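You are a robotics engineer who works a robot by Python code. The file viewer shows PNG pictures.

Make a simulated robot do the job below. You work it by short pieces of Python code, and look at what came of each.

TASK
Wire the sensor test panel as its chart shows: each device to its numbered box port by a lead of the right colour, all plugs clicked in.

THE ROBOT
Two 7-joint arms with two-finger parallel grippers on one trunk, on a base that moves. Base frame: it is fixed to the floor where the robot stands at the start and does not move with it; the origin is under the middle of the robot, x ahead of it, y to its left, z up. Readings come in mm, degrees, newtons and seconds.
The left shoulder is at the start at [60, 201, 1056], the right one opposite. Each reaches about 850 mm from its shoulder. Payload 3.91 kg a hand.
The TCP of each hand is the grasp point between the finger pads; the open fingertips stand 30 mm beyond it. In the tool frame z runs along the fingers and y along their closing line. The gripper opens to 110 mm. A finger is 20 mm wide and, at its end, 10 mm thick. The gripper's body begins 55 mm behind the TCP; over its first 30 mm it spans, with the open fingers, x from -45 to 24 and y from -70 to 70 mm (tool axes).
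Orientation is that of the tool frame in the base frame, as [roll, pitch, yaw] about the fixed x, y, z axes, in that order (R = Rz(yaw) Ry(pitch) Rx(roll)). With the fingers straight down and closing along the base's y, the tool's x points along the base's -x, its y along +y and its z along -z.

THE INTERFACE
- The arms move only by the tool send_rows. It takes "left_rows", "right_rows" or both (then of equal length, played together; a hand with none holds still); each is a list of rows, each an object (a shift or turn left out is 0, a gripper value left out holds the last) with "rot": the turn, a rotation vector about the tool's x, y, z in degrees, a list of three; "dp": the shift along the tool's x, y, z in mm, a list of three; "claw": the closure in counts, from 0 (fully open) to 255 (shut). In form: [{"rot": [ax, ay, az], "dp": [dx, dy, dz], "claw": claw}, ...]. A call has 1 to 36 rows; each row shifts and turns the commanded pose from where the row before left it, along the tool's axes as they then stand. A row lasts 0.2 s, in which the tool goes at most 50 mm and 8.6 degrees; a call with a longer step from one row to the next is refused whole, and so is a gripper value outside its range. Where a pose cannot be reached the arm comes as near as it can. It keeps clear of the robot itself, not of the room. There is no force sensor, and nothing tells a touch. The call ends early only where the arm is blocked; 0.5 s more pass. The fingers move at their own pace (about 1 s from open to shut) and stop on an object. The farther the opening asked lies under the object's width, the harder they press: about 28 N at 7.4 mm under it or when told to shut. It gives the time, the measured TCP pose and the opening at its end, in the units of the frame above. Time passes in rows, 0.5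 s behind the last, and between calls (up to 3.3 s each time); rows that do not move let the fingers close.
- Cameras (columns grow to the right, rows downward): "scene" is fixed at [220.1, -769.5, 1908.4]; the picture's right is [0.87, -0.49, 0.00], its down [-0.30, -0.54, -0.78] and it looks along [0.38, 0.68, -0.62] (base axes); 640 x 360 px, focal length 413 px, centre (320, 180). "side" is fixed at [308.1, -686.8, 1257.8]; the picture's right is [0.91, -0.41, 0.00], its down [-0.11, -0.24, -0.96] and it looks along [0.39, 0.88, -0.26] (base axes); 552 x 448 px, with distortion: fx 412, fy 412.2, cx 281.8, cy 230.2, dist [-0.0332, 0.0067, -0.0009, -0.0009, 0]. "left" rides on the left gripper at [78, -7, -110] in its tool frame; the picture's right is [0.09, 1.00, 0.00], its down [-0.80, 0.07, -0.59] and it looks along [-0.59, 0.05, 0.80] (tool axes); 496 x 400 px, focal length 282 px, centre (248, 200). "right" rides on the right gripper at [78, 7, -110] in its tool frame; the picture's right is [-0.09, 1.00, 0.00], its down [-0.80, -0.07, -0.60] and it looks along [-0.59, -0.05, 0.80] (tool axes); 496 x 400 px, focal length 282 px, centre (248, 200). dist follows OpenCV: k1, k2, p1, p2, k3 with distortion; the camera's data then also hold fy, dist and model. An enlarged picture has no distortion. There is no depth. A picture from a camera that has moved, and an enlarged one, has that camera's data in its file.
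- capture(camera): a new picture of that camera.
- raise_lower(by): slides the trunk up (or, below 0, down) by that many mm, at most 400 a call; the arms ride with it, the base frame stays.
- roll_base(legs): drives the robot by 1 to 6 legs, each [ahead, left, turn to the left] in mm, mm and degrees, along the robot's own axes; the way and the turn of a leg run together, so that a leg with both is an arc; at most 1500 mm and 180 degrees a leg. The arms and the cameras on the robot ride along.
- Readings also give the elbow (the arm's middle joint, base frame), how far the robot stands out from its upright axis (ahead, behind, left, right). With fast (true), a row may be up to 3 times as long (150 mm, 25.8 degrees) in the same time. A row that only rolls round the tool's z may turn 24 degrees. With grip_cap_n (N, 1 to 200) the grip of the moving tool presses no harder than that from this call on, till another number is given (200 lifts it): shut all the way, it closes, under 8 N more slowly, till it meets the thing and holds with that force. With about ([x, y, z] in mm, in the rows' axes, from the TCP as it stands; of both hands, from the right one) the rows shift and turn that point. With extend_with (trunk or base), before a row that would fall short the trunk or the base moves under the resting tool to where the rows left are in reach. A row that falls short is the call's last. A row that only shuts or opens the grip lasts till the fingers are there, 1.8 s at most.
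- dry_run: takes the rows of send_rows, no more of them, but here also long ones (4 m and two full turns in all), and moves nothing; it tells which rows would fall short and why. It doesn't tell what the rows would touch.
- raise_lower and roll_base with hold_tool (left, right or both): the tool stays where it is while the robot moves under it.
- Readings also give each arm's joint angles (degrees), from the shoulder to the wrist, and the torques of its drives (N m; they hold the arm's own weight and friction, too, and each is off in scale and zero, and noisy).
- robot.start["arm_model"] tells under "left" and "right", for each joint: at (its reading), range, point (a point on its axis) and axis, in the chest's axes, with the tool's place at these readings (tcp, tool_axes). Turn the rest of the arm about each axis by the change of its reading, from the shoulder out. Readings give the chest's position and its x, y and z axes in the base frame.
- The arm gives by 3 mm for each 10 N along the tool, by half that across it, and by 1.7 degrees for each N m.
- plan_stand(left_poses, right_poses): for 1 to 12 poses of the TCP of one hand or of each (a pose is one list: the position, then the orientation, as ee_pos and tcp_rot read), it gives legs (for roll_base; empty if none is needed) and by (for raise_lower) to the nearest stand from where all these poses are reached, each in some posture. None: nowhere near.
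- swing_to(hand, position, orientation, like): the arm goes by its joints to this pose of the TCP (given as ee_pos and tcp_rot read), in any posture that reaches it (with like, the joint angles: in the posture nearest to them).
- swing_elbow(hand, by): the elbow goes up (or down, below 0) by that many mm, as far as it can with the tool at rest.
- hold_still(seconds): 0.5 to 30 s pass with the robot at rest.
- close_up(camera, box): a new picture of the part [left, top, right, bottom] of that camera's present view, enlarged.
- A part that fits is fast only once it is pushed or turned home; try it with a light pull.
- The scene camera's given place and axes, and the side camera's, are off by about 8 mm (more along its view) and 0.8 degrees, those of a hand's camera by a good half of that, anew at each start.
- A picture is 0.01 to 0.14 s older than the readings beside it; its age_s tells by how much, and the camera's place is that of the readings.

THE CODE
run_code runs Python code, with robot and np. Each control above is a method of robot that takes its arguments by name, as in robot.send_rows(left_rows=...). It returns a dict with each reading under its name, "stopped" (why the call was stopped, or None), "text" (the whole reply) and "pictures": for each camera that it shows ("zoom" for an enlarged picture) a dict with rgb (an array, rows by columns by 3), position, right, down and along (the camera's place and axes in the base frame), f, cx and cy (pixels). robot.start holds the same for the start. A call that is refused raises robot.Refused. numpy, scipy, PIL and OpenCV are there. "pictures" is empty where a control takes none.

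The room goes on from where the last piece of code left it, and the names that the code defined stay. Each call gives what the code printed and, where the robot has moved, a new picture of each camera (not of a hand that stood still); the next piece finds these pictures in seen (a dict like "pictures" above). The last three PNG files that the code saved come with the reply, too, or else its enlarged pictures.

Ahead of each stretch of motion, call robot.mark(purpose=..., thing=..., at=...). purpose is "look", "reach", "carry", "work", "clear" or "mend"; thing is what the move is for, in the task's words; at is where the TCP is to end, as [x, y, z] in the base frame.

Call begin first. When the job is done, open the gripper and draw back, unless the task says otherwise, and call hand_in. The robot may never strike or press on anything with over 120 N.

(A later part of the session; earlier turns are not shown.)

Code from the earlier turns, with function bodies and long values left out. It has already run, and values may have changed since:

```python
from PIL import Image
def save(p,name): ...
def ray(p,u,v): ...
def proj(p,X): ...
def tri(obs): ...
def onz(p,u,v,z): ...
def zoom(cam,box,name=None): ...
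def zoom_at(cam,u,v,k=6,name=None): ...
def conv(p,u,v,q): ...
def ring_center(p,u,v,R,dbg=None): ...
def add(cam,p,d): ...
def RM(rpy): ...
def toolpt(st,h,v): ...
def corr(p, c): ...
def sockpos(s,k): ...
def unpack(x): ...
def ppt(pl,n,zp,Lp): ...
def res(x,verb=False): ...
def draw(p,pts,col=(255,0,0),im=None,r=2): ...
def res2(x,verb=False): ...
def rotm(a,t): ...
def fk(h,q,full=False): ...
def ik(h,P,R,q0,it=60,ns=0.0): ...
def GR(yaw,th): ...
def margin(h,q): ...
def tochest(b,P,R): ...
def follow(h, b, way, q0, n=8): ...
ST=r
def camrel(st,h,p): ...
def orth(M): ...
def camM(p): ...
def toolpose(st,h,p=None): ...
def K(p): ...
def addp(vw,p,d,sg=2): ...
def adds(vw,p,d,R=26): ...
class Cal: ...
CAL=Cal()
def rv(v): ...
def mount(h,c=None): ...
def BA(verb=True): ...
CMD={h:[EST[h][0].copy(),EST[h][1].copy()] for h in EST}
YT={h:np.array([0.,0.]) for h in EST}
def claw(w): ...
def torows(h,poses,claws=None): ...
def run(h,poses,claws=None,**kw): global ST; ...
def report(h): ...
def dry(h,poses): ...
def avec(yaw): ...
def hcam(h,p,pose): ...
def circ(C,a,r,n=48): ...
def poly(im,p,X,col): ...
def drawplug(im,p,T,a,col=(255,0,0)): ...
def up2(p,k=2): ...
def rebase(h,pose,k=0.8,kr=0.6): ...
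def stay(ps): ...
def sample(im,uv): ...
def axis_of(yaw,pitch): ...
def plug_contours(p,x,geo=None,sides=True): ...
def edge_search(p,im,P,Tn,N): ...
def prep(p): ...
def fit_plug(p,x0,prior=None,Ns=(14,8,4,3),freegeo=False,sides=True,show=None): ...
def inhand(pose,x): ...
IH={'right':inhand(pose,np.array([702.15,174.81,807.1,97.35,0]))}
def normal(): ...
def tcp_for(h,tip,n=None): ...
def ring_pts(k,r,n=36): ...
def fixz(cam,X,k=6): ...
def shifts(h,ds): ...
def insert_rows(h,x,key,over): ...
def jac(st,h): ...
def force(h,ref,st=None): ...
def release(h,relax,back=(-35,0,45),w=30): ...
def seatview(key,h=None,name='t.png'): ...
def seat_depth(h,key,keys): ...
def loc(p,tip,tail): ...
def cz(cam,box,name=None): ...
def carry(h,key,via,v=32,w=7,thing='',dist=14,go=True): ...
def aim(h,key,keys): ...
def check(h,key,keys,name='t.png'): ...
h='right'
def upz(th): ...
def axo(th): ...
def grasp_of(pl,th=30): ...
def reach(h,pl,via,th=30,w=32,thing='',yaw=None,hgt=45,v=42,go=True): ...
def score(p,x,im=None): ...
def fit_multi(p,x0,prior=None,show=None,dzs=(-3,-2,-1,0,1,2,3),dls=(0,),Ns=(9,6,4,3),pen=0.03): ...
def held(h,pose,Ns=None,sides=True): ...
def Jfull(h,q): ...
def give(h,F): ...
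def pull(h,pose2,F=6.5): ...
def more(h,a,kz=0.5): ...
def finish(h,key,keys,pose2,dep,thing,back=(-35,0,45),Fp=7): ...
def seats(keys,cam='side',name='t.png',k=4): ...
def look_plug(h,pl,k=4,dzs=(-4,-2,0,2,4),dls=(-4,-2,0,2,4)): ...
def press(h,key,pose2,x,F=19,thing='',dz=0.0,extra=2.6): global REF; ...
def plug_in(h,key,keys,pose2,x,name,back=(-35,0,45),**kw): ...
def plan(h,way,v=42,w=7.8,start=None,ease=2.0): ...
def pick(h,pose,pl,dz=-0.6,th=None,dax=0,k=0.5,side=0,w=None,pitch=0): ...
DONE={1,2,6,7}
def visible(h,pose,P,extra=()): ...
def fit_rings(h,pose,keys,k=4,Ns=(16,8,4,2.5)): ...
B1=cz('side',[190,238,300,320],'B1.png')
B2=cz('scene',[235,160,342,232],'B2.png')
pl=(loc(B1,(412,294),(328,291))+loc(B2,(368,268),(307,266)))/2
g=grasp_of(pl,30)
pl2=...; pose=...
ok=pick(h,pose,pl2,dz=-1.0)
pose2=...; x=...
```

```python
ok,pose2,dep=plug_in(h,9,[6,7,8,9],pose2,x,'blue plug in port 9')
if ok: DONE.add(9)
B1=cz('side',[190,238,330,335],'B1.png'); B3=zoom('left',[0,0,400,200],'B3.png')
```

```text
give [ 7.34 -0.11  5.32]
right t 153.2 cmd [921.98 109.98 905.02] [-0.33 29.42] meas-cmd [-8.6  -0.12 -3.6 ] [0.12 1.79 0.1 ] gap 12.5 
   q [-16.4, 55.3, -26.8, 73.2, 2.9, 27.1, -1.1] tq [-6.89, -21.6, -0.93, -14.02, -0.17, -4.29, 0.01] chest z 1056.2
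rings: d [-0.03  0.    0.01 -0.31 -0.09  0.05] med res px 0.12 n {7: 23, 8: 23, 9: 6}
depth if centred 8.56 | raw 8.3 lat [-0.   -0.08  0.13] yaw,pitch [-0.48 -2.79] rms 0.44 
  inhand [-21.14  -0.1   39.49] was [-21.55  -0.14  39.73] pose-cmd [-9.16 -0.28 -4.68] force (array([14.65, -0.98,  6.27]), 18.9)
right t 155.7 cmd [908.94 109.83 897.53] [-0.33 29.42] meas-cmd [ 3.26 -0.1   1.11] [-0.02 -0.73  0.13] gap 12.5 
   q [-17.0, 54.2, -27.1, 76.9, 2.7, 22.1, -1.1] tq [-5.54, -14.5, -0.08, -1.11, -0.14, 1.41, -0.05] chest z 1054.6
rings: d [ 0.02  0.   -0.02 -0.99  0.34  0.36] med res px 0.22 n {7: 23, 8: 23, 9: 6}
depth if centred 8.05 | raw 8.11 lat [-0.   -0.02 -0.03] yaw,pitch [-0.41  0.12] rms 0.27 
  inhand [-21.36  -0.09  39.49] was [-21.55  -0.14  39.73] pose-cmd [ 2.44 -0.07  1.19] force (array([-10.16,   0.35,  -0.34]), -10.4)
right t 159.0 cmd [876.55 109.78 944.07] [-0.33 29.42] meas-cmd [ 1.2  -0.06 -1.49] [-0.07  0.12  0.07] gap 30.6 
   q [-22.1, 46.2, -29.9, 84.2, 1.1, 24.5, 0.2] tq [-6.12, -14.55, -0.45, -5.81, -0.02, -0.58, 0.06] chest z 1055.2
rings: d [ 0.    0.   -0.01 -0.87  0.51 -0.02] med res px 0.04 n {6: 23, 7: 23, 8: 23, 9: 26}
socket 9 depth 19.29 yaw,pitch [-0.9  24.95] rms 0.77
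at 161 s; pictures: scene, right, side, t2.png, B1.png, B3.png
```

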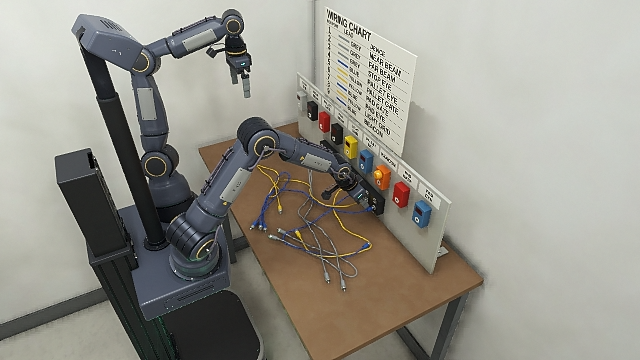

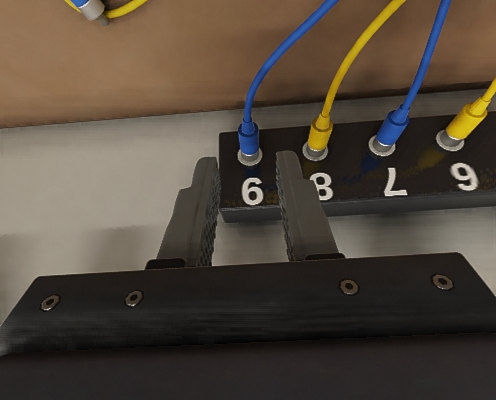

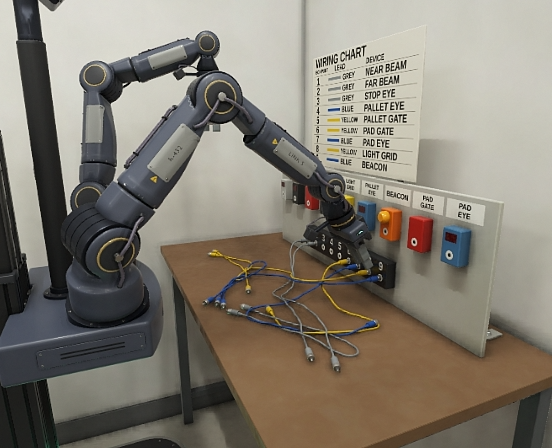

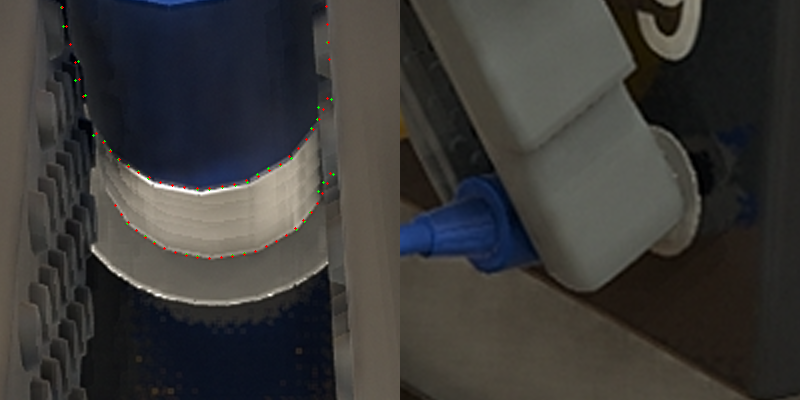

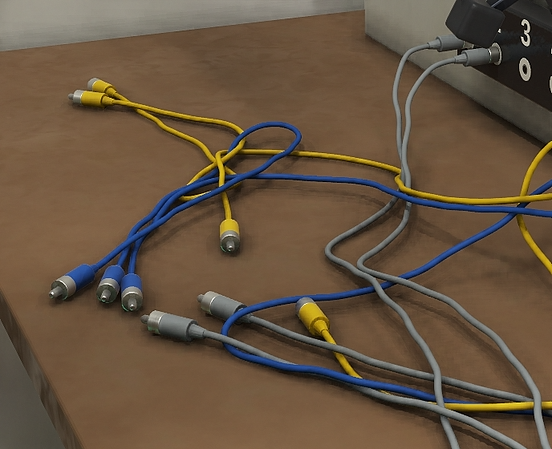

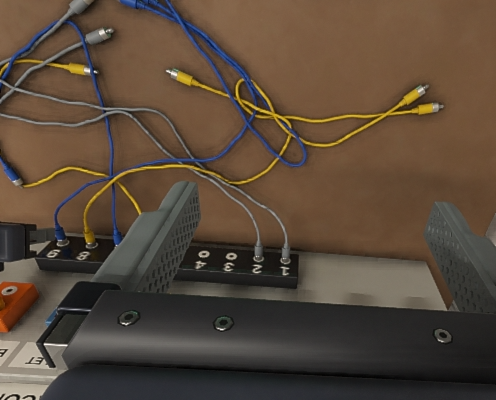

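```python
seats([1,2,6,7,8,9]); B1=cz('side',[192,250,284,325],'B1.png'); B2=cz('scene',[225,185,332,245],'B2.png')
```

```text
at 161 s; pictures: t.png, B1.png, B2.png
```

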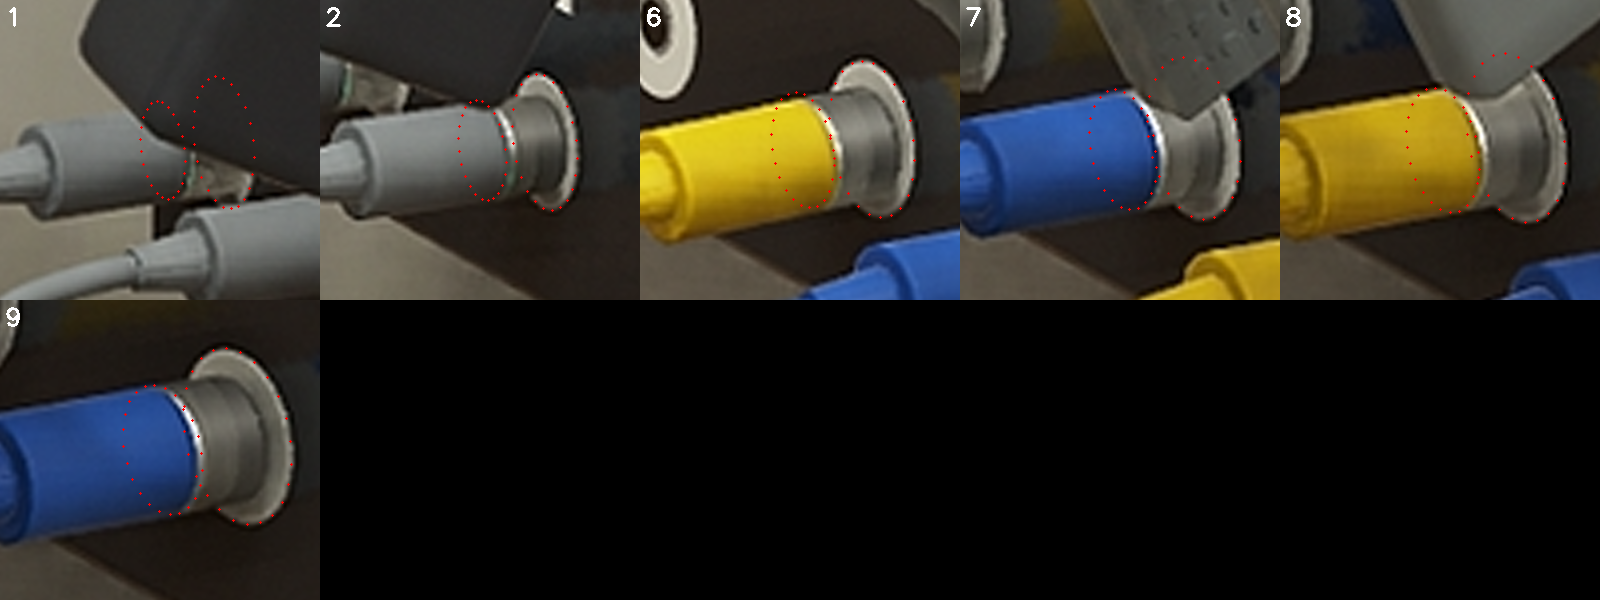

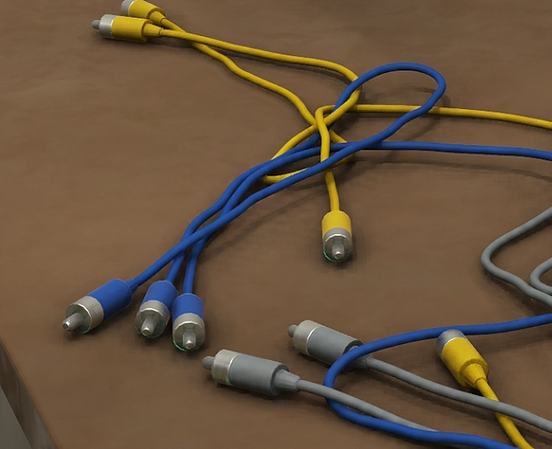

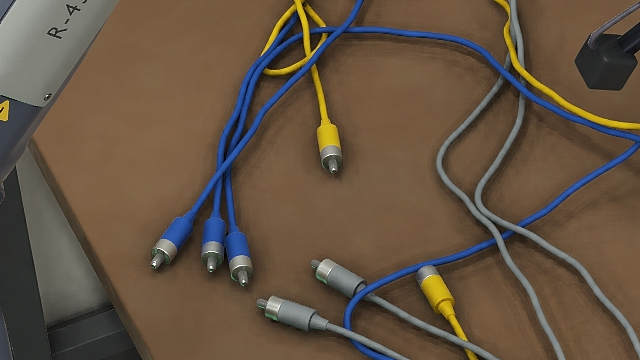

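```python
def seat_depths(h,keys,ringkeys,name='t.png'):
    W0=zoom(h,[0,0,496,400]); pose=toolpose(ST,h,W0); pose2,tiles=fit_rings(h,pose,ringkeys); n=normal(); full=hcam(h,W0,pose2); ims=[]; out={}
    for key in keys:
        S=sockpos(CAL.SP,key); W=zoom_at(h,*proj(full,S-14*n),5); p=hcam(h,W,pose2); im=up2(p)['rgb']; pim=prep(p)
        def prior(y):
            a=axis_of(y[3],y[4]); c=y[:3]-8.5*a-S; l=c-(c@n)*n; return np.r_[l/0.05,y[4]/4]
        best=None
        for d0 in (7,8,8.7):
          for pit in (-1,2,4):
            for yw in (-2,0,2):
                a=axis_of(CAL.SP[2]+yw,pit); x,rms=fit_plug(p,[*(S+(d0-8.5)*n+8.5*a),CAL.SP[2]+yw,pit],prior=prior,Ns=(5,3)); s_=score(p,x,pim)
                if best is None or s_>best[0]: best=(s_,x)
        x,rms=fit_plug(p,best[1],prior=prior,Ns=(3,),show=im); out[key]=round(float((x[:3]-S)@n),2)
        print('socket',key,'depth',out[key],'yaw,pitch',x[3:],'rms',round(rms,2)); ims.append(im[100:700,250:750])
    Image.fromarray(np.hstack(ims)).save(name); return out
seat_depths('right',[9,8,7],[6,7,8,9])
```

```text
rings: d [ 0.03  0.    0.01 -0.98  0.38  0.04] med res px 0.01 n {6: 23, 7: 23, 8: 23, 9: 23}
socket 9 depth 7.93 yaw,pitch [-1.68 -0.15] rms 0.31
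socket 8 depth 8.26 yaw,pitch [-0.51 -1.27] rms 0.47
socket 7 depth 8.36 yaw,pitch [ 0.22 -0.39] rms 0.43
at 161 s; pictures: t.png
```

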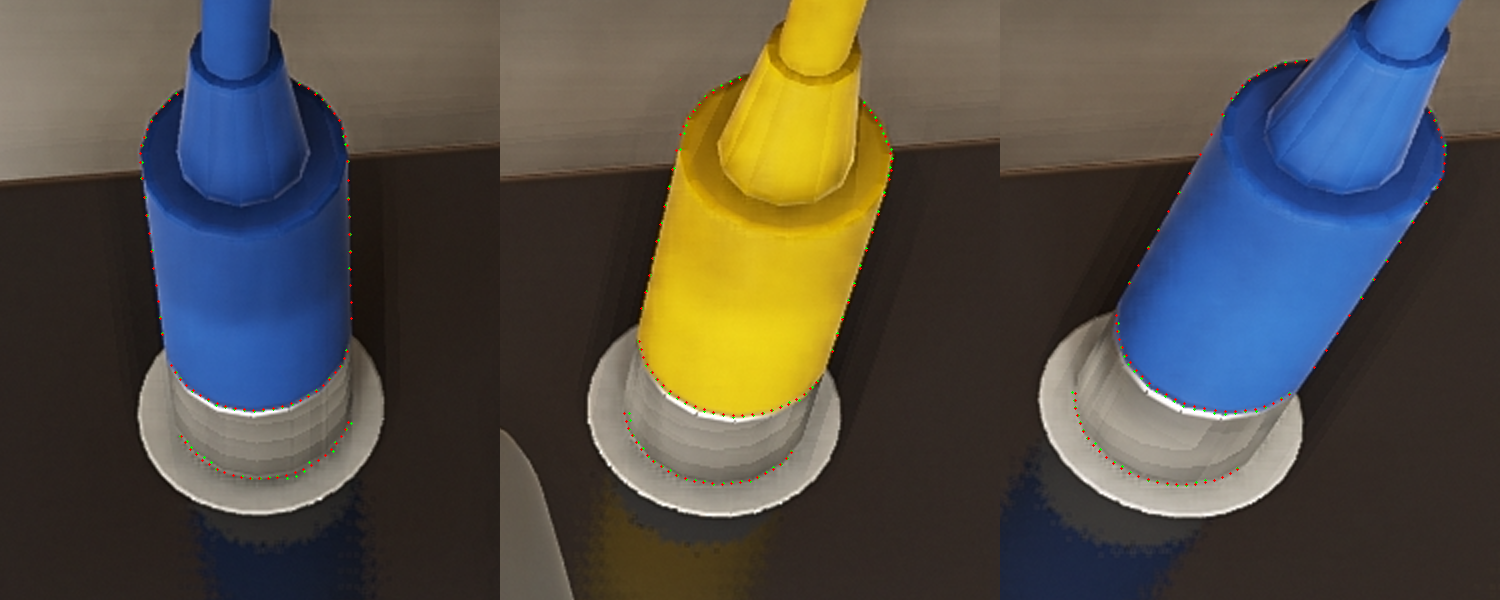

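```python
W0=zoom(h,[0,0,496,400]); pose2,_=fit_rings(h,toolpose(ST,h,W0),[6,7,8,9]); rebase(h,pose2,0.7,0.0)
n=normal(); R=CMD[h][1]; P=sockpos(CAL.SP,9)+8.1*n-R@IH[h][0]; c=CMD[h][0]; d=P-c; print(P,d)
robot.mark(purpose='mend',thing='press the blue plug in port 9 fully home',at=[float(a) for a in P])
ps=shifts(h,[d*0.25,d*0.6,d*0.85,d*0.96,d,d]); run(h,ps,[None]*5+[255])
REF=dict((k,v) for k,v in ST.items() if k!='pictures')
W0=zoom(h,[0,0,496,400]); pose2,_=fit_rings(h,toolpose(ST,h,W0),[6,7,8,9]); x,rms,im=held(h,pose2); IH[h]=inhand(pose2,x); print(x-np.r_[sockpos(CAL.SP,9),0,0],rms,IH[h],pose2[0]-CMD[h][0])
gv=give(h,19*n); d=gv*np.array([1,1,0.85])+1.5*n; run(h,shifts(h,[d*0.35,d*0.7,d]))
pose2,x,dep=check(h,9,[6,7,8,9],'t1.png')
```

```text
rings: d [ 0.04  0.    0.01 -0.98  0.37  0.04] med res px 0.02 n {6: 23, 7: 23, 8: 23, 9: 23}
[911.35 109.89 899.3 ] [ 34.61  -0.21 -43.8 ]
right t 163.4 cmd [911.35 109.89 899.3 ] [-0.33 29.42] meas-cmd [1.54 0.17 0.53] [-0.06  0.25 -0.19] gap 12.3 
   q [-17.0, 54.4, -27.1, 75.9, 2.4, 23.7, -0.5] tq [-7.57, -16.34, -0.08, -5.75, 0.02, -0.6, 0.02] chest z 1055.2
rings: d [-0.02  0.    0.01 -1.81  0.69  0.6 ] med res px 0.22 n {7: 23, 8: 23, 9: 6}
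[ 7.59 -0.21  0.15 -1.22  0.34] 0.4733635811658073 (array([-21.95,  -0.39,  39.96]), array([-0.88, -0.01,  0.48])) [-0.85  0.25  0.33]
right t 167.8 cmd [920.13 109.78 903.84] [-0.33 29.42] meas-cmd [-6.12  0.04 -2.18] [-0.04  1.65 -0.05] gap 12.2 
   q [-16.6, 55.1, -26.8, 73.7, 2.4, 26.6, -0.6] tq [-7.82, -21.61, -0.12, -13.47, 0.01, -4.07, 0.02] chest z 1055.9
rings: d [-0.03  0.    0.01 -1.38  0.42 -0.46] med res px 0.22 n {7: 23, 8: 23, 9: 6}
depth if centred 8.48 | raw 7.88 lat [-0.   -0.06  0.32] yaw,pitch [-0.99 -1.82] rms 0.41 
  inhand [-21.39  -0.33  39.61] was [-21.95  -0.39  39.96] pose-cmd [-8.07  0.23 -3.33] force (array([14.35, -0.58,  4.96]), 17.7)
at 169 s; pictures: scene, right, side, t1.png
```

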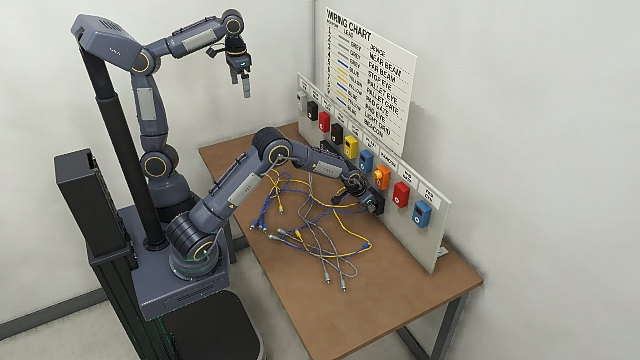

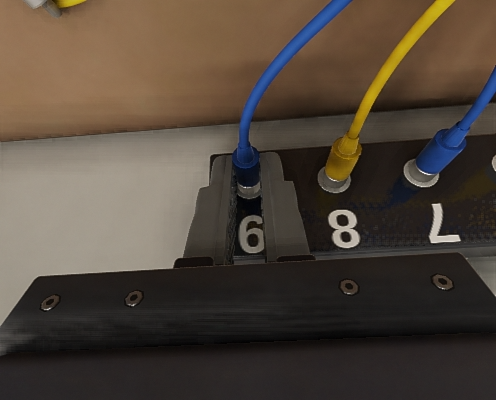

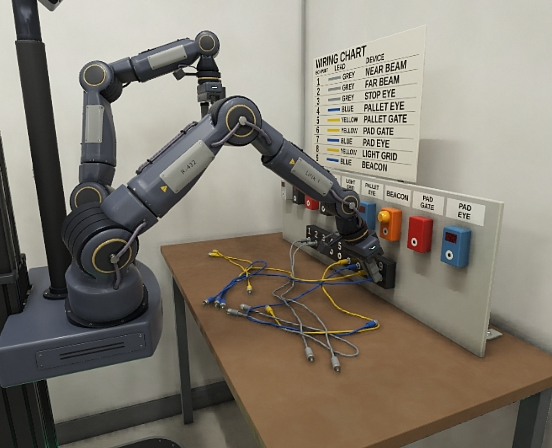

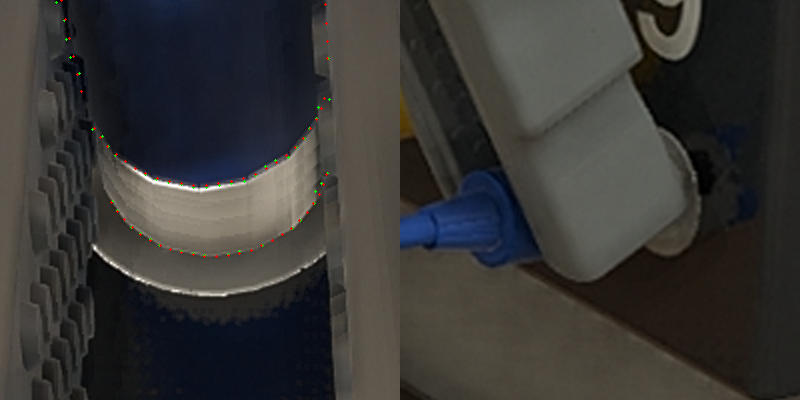

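```python
def finish(h,key,keys,pose2,dep,thing,back=(-35,0,45),Fp=5.5,rel=True):
    relax=pull(h,pose2,Fp)
    pose3,x,dep2=check(h,key,keys,'t2.png')
    if dep2>8.0 and dep2>dep-0.4:
        if rel:
            robot.mark(purpose='clear',thing=thing,at=[float(a) for a in CMD[h][0]+np.array(back)])
            release(h,relax*0.8,back=back); seat_depths(h,[key],keys,'t3.png')
        return True
    print('DID NOT HOLD'); global RELAX,POSE3; RELAX=relax; POSE3=pose3; return False
finish(h,9,[6,7,8,9],pose2,dep,'blue plug in port 9',Fp=4.5); seats([7,8,9])
```

```text
right t 173.2 cmd [909.22 110.02 898.46] [-0.33 29.42] meas-cmd [ 2.65 -0.07  0.71] [-0.   -0.31  0.01] gap 12.2 
   q [-17.0, 54.3, -27.0, 76.4, 2.3, 22.8, -0.5] tq [-6.57, -15.78, 0.35, -3.28, -0.01, 0.45, -0.02] chest z 1054.4
rings: d [-0.01  0.   -0.   -1.01  0.09  0.78] med res px 0.24 n {7: 23, 8: 23, 9: 6}
depth if centred 8.64 | raw 8.64 lat [-0.   -0.05 -0.  ] yaw,pitch [-0.81  0.94] rms 0.28 
  inhand [-22.01  -0.28  40.05] was [-21.95  -0.39  39.96] pose-cmd [ 2.01 -0.06  0.81] force (array([-5.05,  0.02, -0.59]), -5.5)
right t 175.9 cmd [876.04 110.   944.46] [-0.33 29.42] meas-cmd [ 0.2  -1.08  1.6 ] [0.25 0.1  0.1 ] gap 30.4 
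   q [-22.0, 45.5, -29.6, 84.6, 0.7, 24.6, 0.5] tq [-5.32, -14.18, -0.01, -6.06, -0.08, -0.45, -0.01] chest z 1054.0
rings: d [ 0.15  0.    0.05 -0.79  0.22 -0.02] med res px 0.24 n {6: 23, 7: 23, 8: 23, 9: 23}
socket 9 depth 8.33 yaw,pitch [-0.46  0.13] rms 0.43
at 178 s; pictures: scene, right, side, t2.png, t3.png, t.png
```

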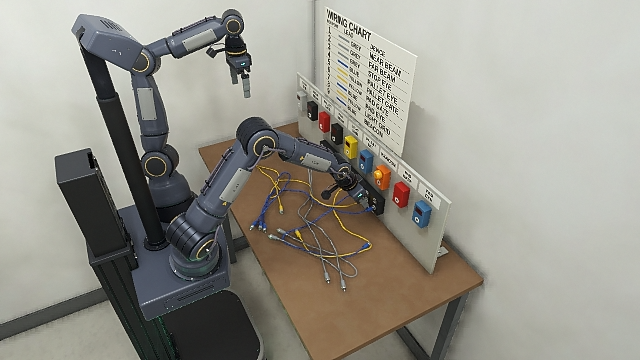

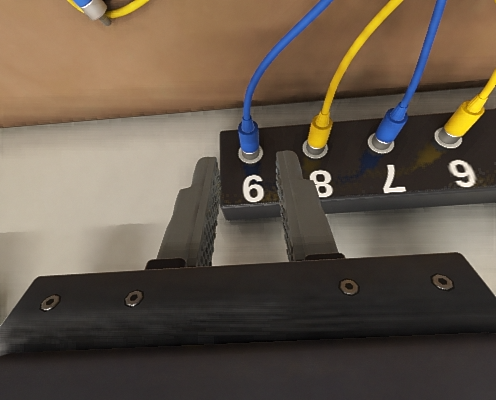

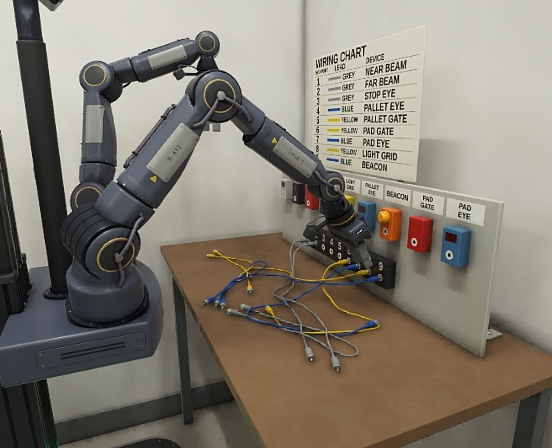

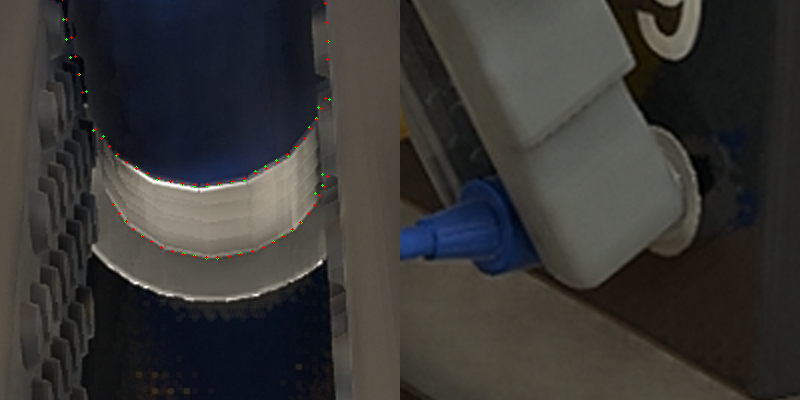

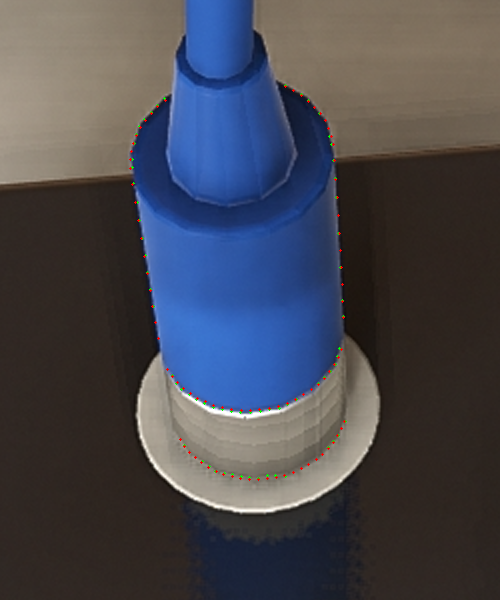

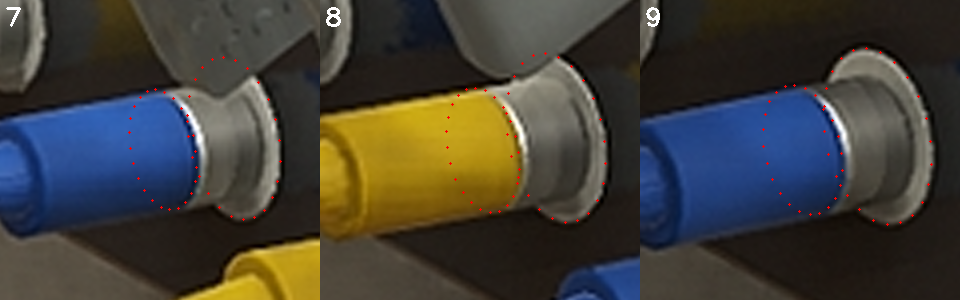

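```python
B1=cz('side',[192,250,284,325]); B2=cz('scene',[225,185,332,245])
pl=(loc(B1,(205,363),(297,384))+loc(B2,(258,303),(326,325)))/2
rebase(h,toolpose(ST,h),0.5,0.5); g=grasp_of(pl,30); c=CMD[h][0]
pose,pl2=reach(h,pl,[([740,110,985],42,30),(g+[25,-8,110],pl[2]-18,30)],th=30,thing='third grey lead, plug for port 3',v=40,w=30); print(ST['right_elbow'])
```

```text
loc [563.84 228.16] 129.4 len 45.1
loc [564.16 228.47] 128.2 len 46.3
20 every row is in reach
right t 182.0 cmd [588.3  198.12 875.78] [128.83  30.  ] meas-cmd [-0.65  0.11  0.08] [ 0.24  0.15 -0.12] gap 30.4 
   q [12.8, 39.0, 18.2, 114.2, -8.3, 46.7, -115.3] tq [-4.1, -12.84, 2.98, -2.18, 0.33, 0.16, 0.08] chest z 1056.1
plug [565.1  228.23 807.09 125.99  -2.67] 0.29 free [565.02 228.35 807.01 125.97  -2.57] 0.26 was [564.   228.31 128.83]
[506.5, -30.1, 1286.5]
at 182 s; pictures: scene, right, side, t.png
```

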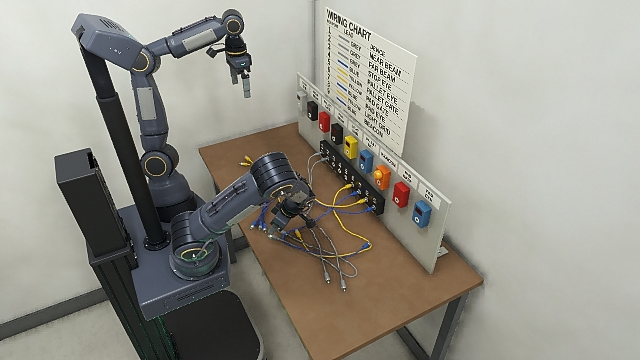

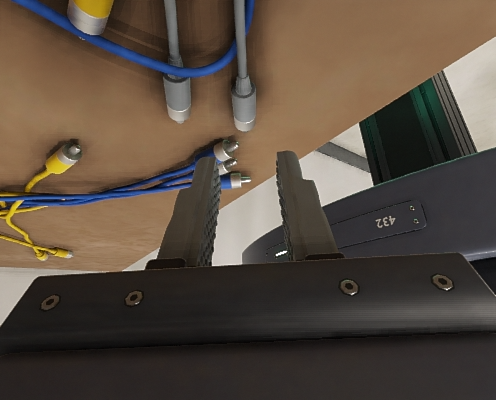

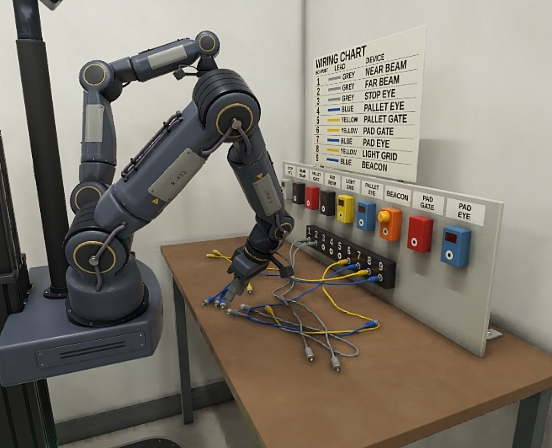

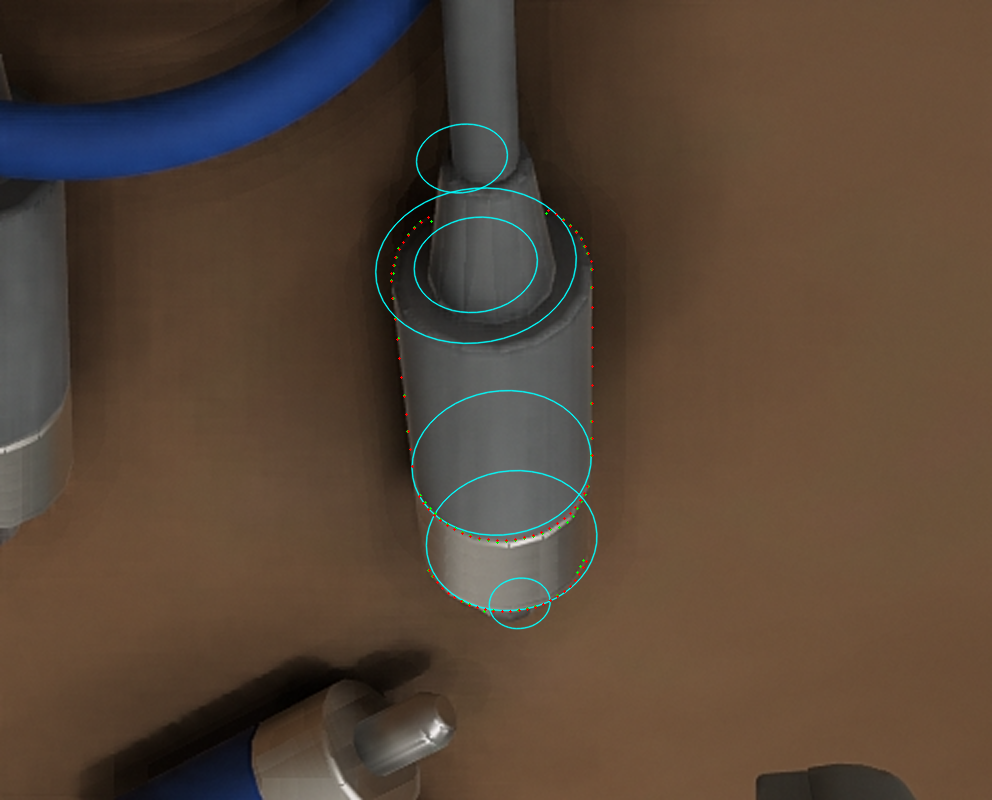

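```python
ok=pick(h,pose,pl2,dz=-0.8,side=1.5,w=26,pitch=-2.5)
if ok:
    c=CMD[h][0]; y0=YT[h][0]
    ps=carry(h,3,[(c+[-2,5,40],y0-3,30),([615,290,945],85,30),([720,375,965],35,30),([825,405,932],6,30)],v=30,thing='third grey lead, plug to port 3')
    pose2,x=aim(h,3,[1,2,3,4,5,6])
```

```text
right t 184.0 cmd [586.66 195.99 829.98] [125.99  30.  ] meas-cmd [-1.59 -0.12  1.09] [ 0.05 -0.    0.03] gap 13.1 
   q [14.1, 45.0, 15.5, 115.1, -10.5, 38.7, -115.0] tq [-4.43, -11.54, 1.87, -2.75, -0.19, -0.5, 0.04] chest z 1056.2
held [561.56 227.35 806.86 126.89  -0.52] 0.52 (array([-21.88,   0.46,  40.25]), array([-0.86,  0.02,  0.51])) planned (array([-22.13,  -0.  ,  39.2 ]), array([-0.84,  0.  ,  0.54]))
24 every row is in reach
right t 190.7 cmd [891.49 409.73 899.16] [-1.5 30.5] meas-cmd [ 1.37  3.36 -1.59] [-0.12 -0.04  0.02] gap 12.6 
   q [-50.1, 80.8, -47.0, 54.2, 17.2, 39.4, 28.4] tq [-6.05, -19.68, -3.25, -5.89, -0.26, -0.49, 0.08] chest z 1056.2
rings: d [-0.   -0.01  0.04 -1.78 -0.68  0.37] med res px 0.2 n {1: 23, 2: 23, 3: 8, 4: 23, 5: 36, 6: 22}
tip depth -15.37 lat [ 0.02  2.18 -1.69] yaw,pitch [-1.08 -0.83] rms 0.52 
  inhand [-21.02   0.21  39.66] was [-21.88   0.46  40.25] pose-cmd [-0.3   2.4  -2.08]
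at 193 s; pictures: scene, right, side, held.png, t.png
```

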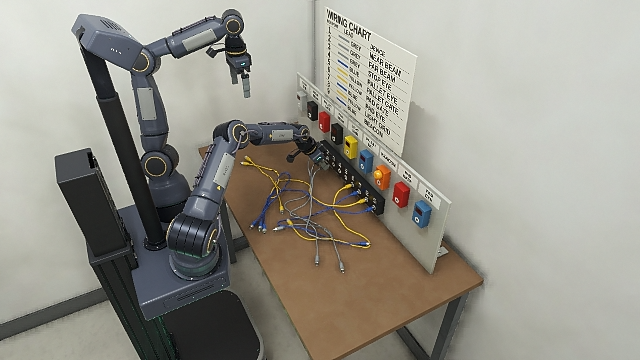

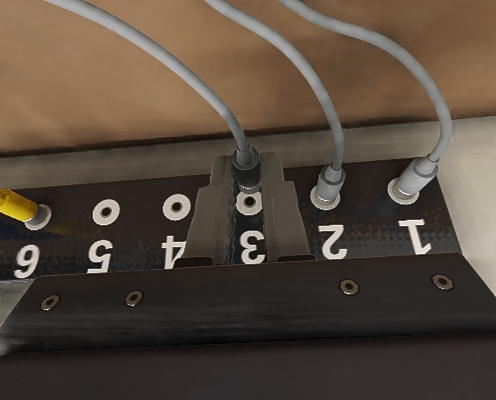

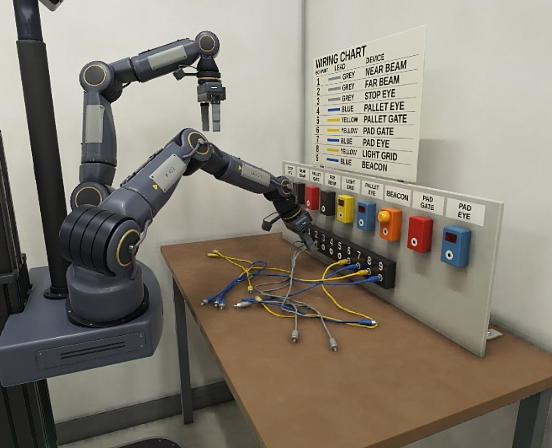

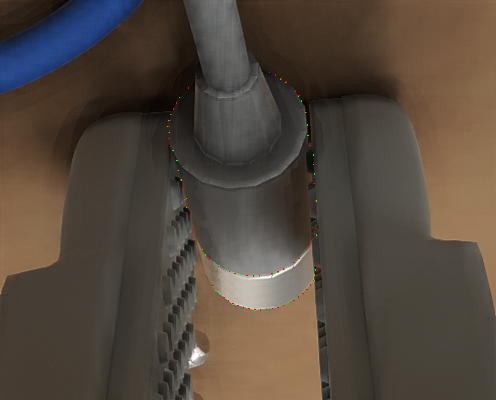

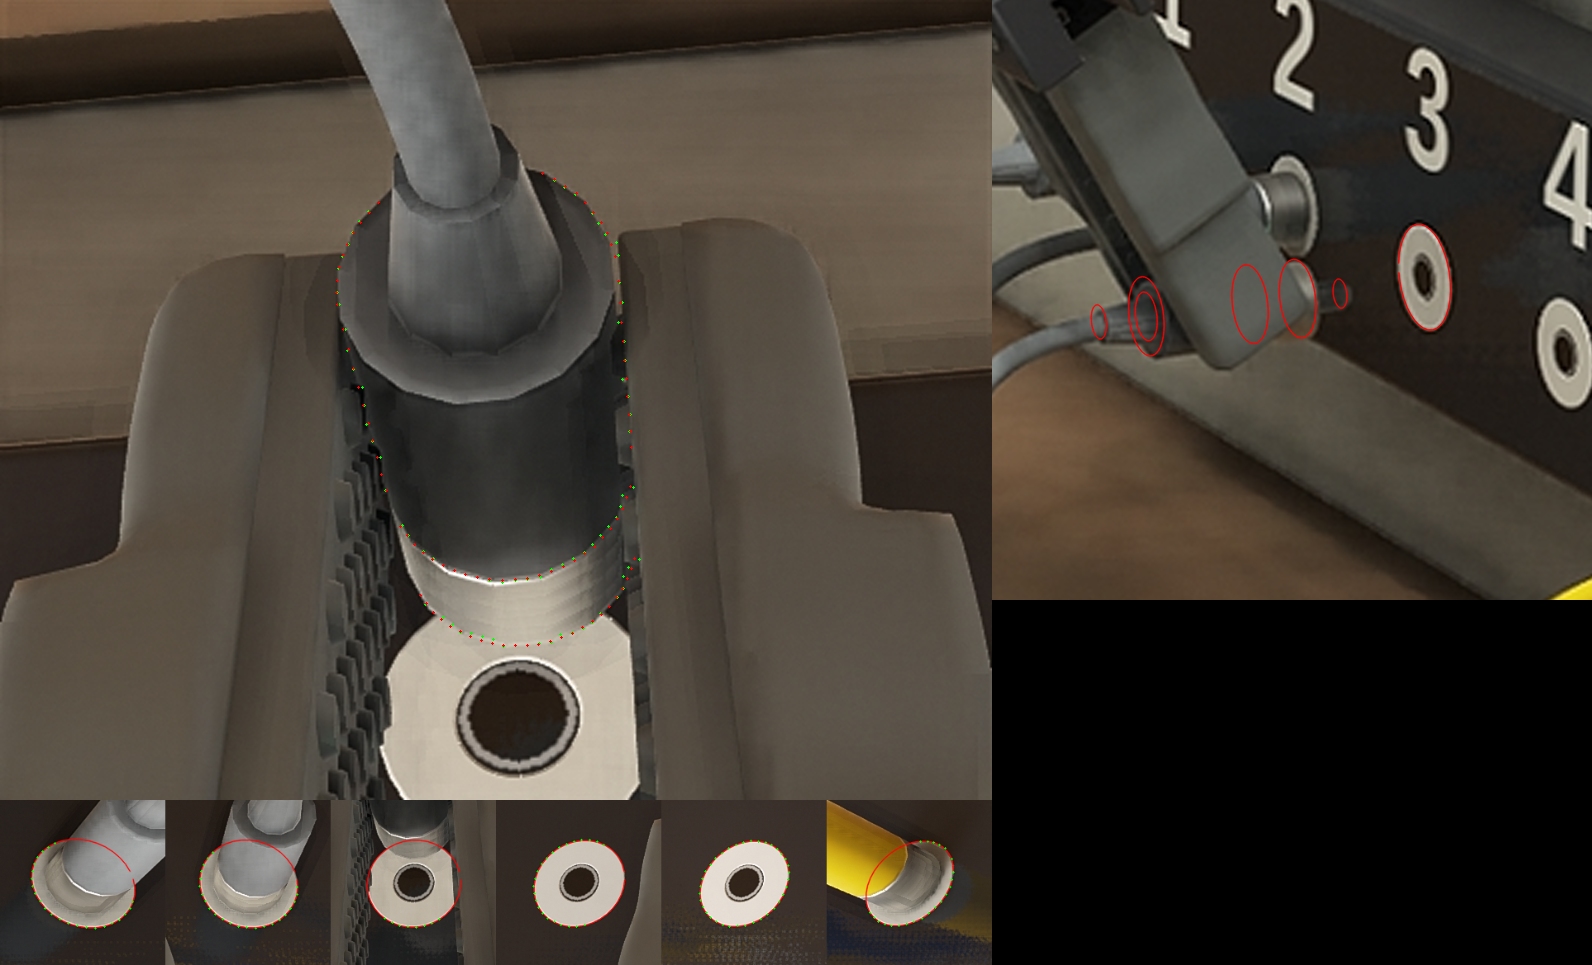

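```python
x[:3]+=np.array([0.5,-0.3,0.0])
ok,pose2,dep=plug_in(h,3,[1,2,3,4,5],pose2,x,'grey plug in port 3')
if ok: DONE.add(3)
B1=cz('side',[190,238,390,360],'B1.png'); B2=cz('scene',[235,150,385,280],'B2.png')
```

```text
give [6.37 0.86 4.46]
right t 195.4 cmd [923.7  410.86 903.45] [-1.5 30.5] meas-cmd [-6.88 -1.21 -3.3 ] [-0.22  1.87  0.06] gap 12.6 
   q [-44.5, 83.5, -46.4, 42.8, 16.8, 46.9, 28.0] tq [-2.19, -28.37, -7.88, -11.76, -1.89, -4.94, 0.03] chest z 1054.3
rings: d [ 0.   -0.02  0.07 -0.96  0.1   0.43] med res px 0.24 n {1: 23, 2: 23, 3: 6, 4: 36, 5: 36}
depth if centred 8.57 | raw 7.85 lat [0.   0.05 0.37] yaw,pitch [-1.16 -3.43] rms 0.35 
  inhand [-20.69   0.16  39.74] was [-21.46  -0.07  39.92] pose-cmd [-8.28 -1.06 -3.2 ] force (array([20.77,  0.18,  6.25]), 25.1)
right t 197.1 cmd [912.37 409.64 898.06] [-1.5 30.5] meas-cmd [ 3.71 -0.21  0.83] [ 0.05 -0.23  0.36] gap 12.6 
   q [-46.3, 82.3, -46.5, 47.5, 16.7, 42.1, 27.8] tq [-6.13, -21.45, -3.53, -4.06, -0.55, 0.69, 0.16] chest z 1055.1
rings: d [ 0.02 -0.02  0.06 -1.25  0.03 -0.09] med res px 0.24 n {1: 23, 2: 23, 3: 6, 4: 36, 5: 36}
depth if centred 8.74 | raw 8.54 lat [0.   0.01 0.09] yaw,pitch [-0.81 -0.71] rms 0.45 
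  inhand [-21.24   0.16  40.18] was [-21.46  -0.07  39.92] pose-cmd [ 2.17 -0.22  0.94] force (array([-6.68, -4.03,  3.37]), -5.1)
right t 200.1 cmd [879.32 409.75 944.09] [-1.5 30.5] meas-cmd [ 2.36 -2.27  4.18] [-0.36  0.    0.05] gap 30.5 
   q [-53.3, 75.4, -49.0, 57.3, 17.5, 43.0, 26.8] tq [-5.5, -19.18, -3.03, -5.28, -0.25, -0.46, -0.01] chest z 1055.3
rings: d [ 0.01 -0.04  0.02 -1.43 -0.82  0.94] med res px 0.23 n {1: 23, 2: 23, 3: 26, 4: 29, 5: 36}
socket 3 depth 8.61 yaw,pitch [ 0.56 -0.71] rms 0.42
at 203 s; pictures: scene, right, side, t3.png, B1.png, B2.png
```

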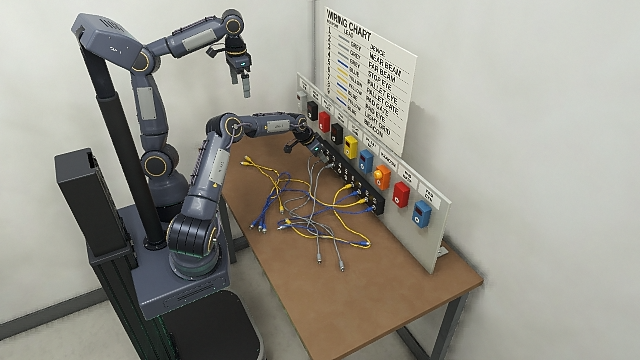

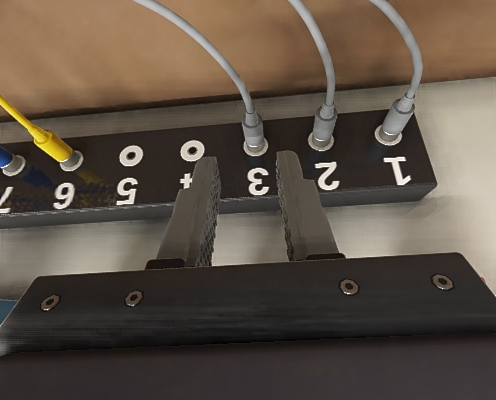

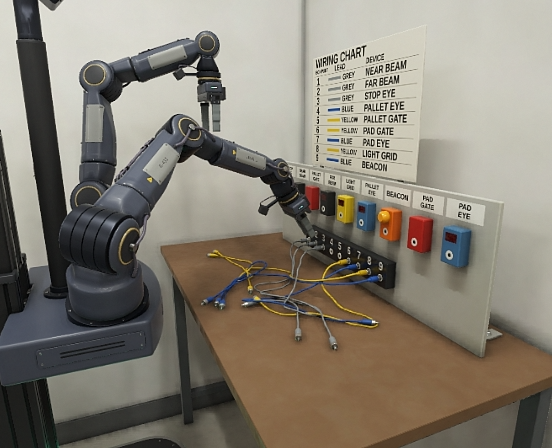

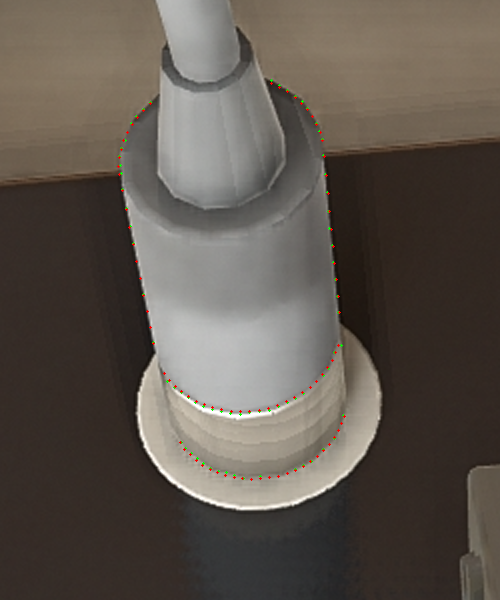

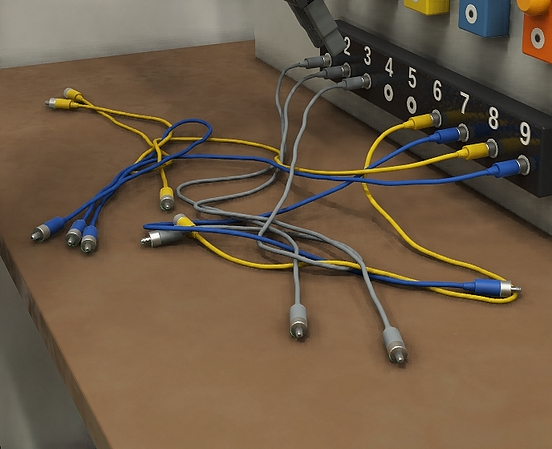

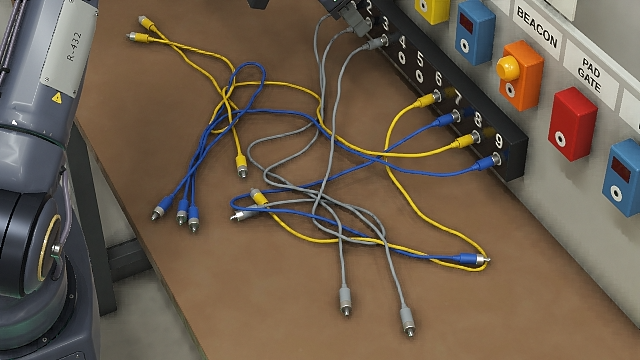

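```python
C1=cz('side',[192,260,284,335],'C1.png'); C2=cz('scene',[235,185,342,245],'C2.png'); C3=cz('scene',[270,195,377,255],'C3.png')
```

```text
at 203 s; pictures: C1.png, C2.png, C3.png
```

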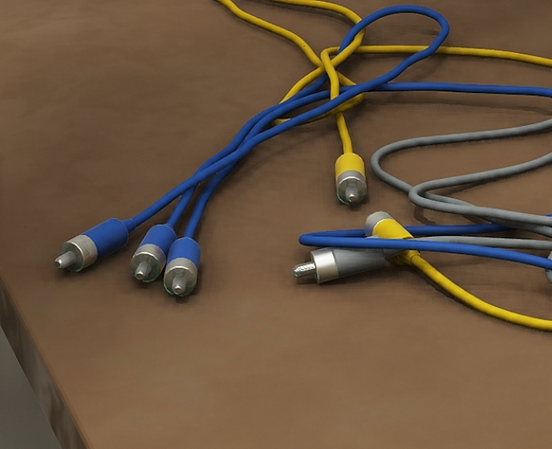

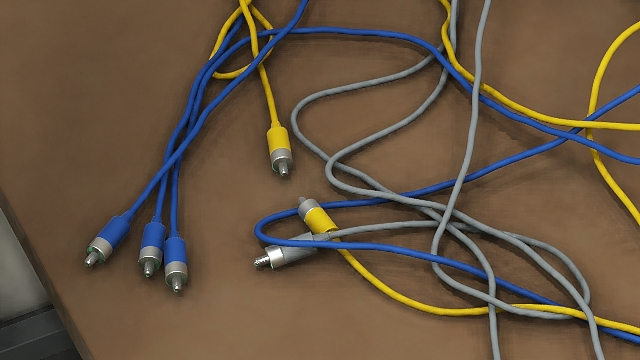

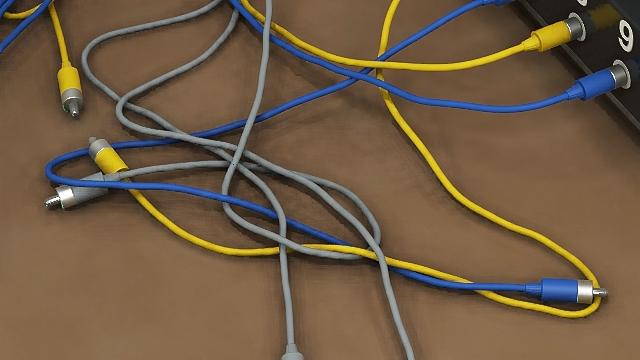

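```python
pl=(loc(C1,(60,263),(134,222))+loc(C2,(88,263),(132,212)))/2
rebase(h,toolpose(ST,h),0.3,0.5); g=grasp_of(pl,30); c=CMD[h][0]
pose,pl2=reach(h,pl,[([730,380,1000],-50,30),(g+[25,8,110],pl[2]+18,30)],th=30,thing='third blue lead, plug for port 4',v=40,w=30); print(ST['right_elbow'])
```

```text
loc [519.78 292.44] -144.1 len 50.4
loc [519.24 292.13] -144.9 len 50.0
21 every row is in reach
right t 207.2 cmd [551.07 314.79 875.78] [-144.51   30.  ] meas-cmd [ 0.41 -0.41  0.14] [-0.3  -0.   -0.25] gap 30.5 
   q [-80.9, 88.8, -71.2, 97.1, 49.8, 89.5, 140.7] tq [-2.93, -15.01, -5.25, -1.43, -0.43, 0.49, 0.0] chest z 1055.5
plug [ 517.92  290.95  807.08 -144.66   -1.85] 0.56 free [ 517.35  290.59  806.66 -144.66   -1.43] 0.48 was [ 519.51  292.28 -144.51]
[349.0, 415.4, 1177.2]
at 207 s; pictures: scene, right, side, t.png
```

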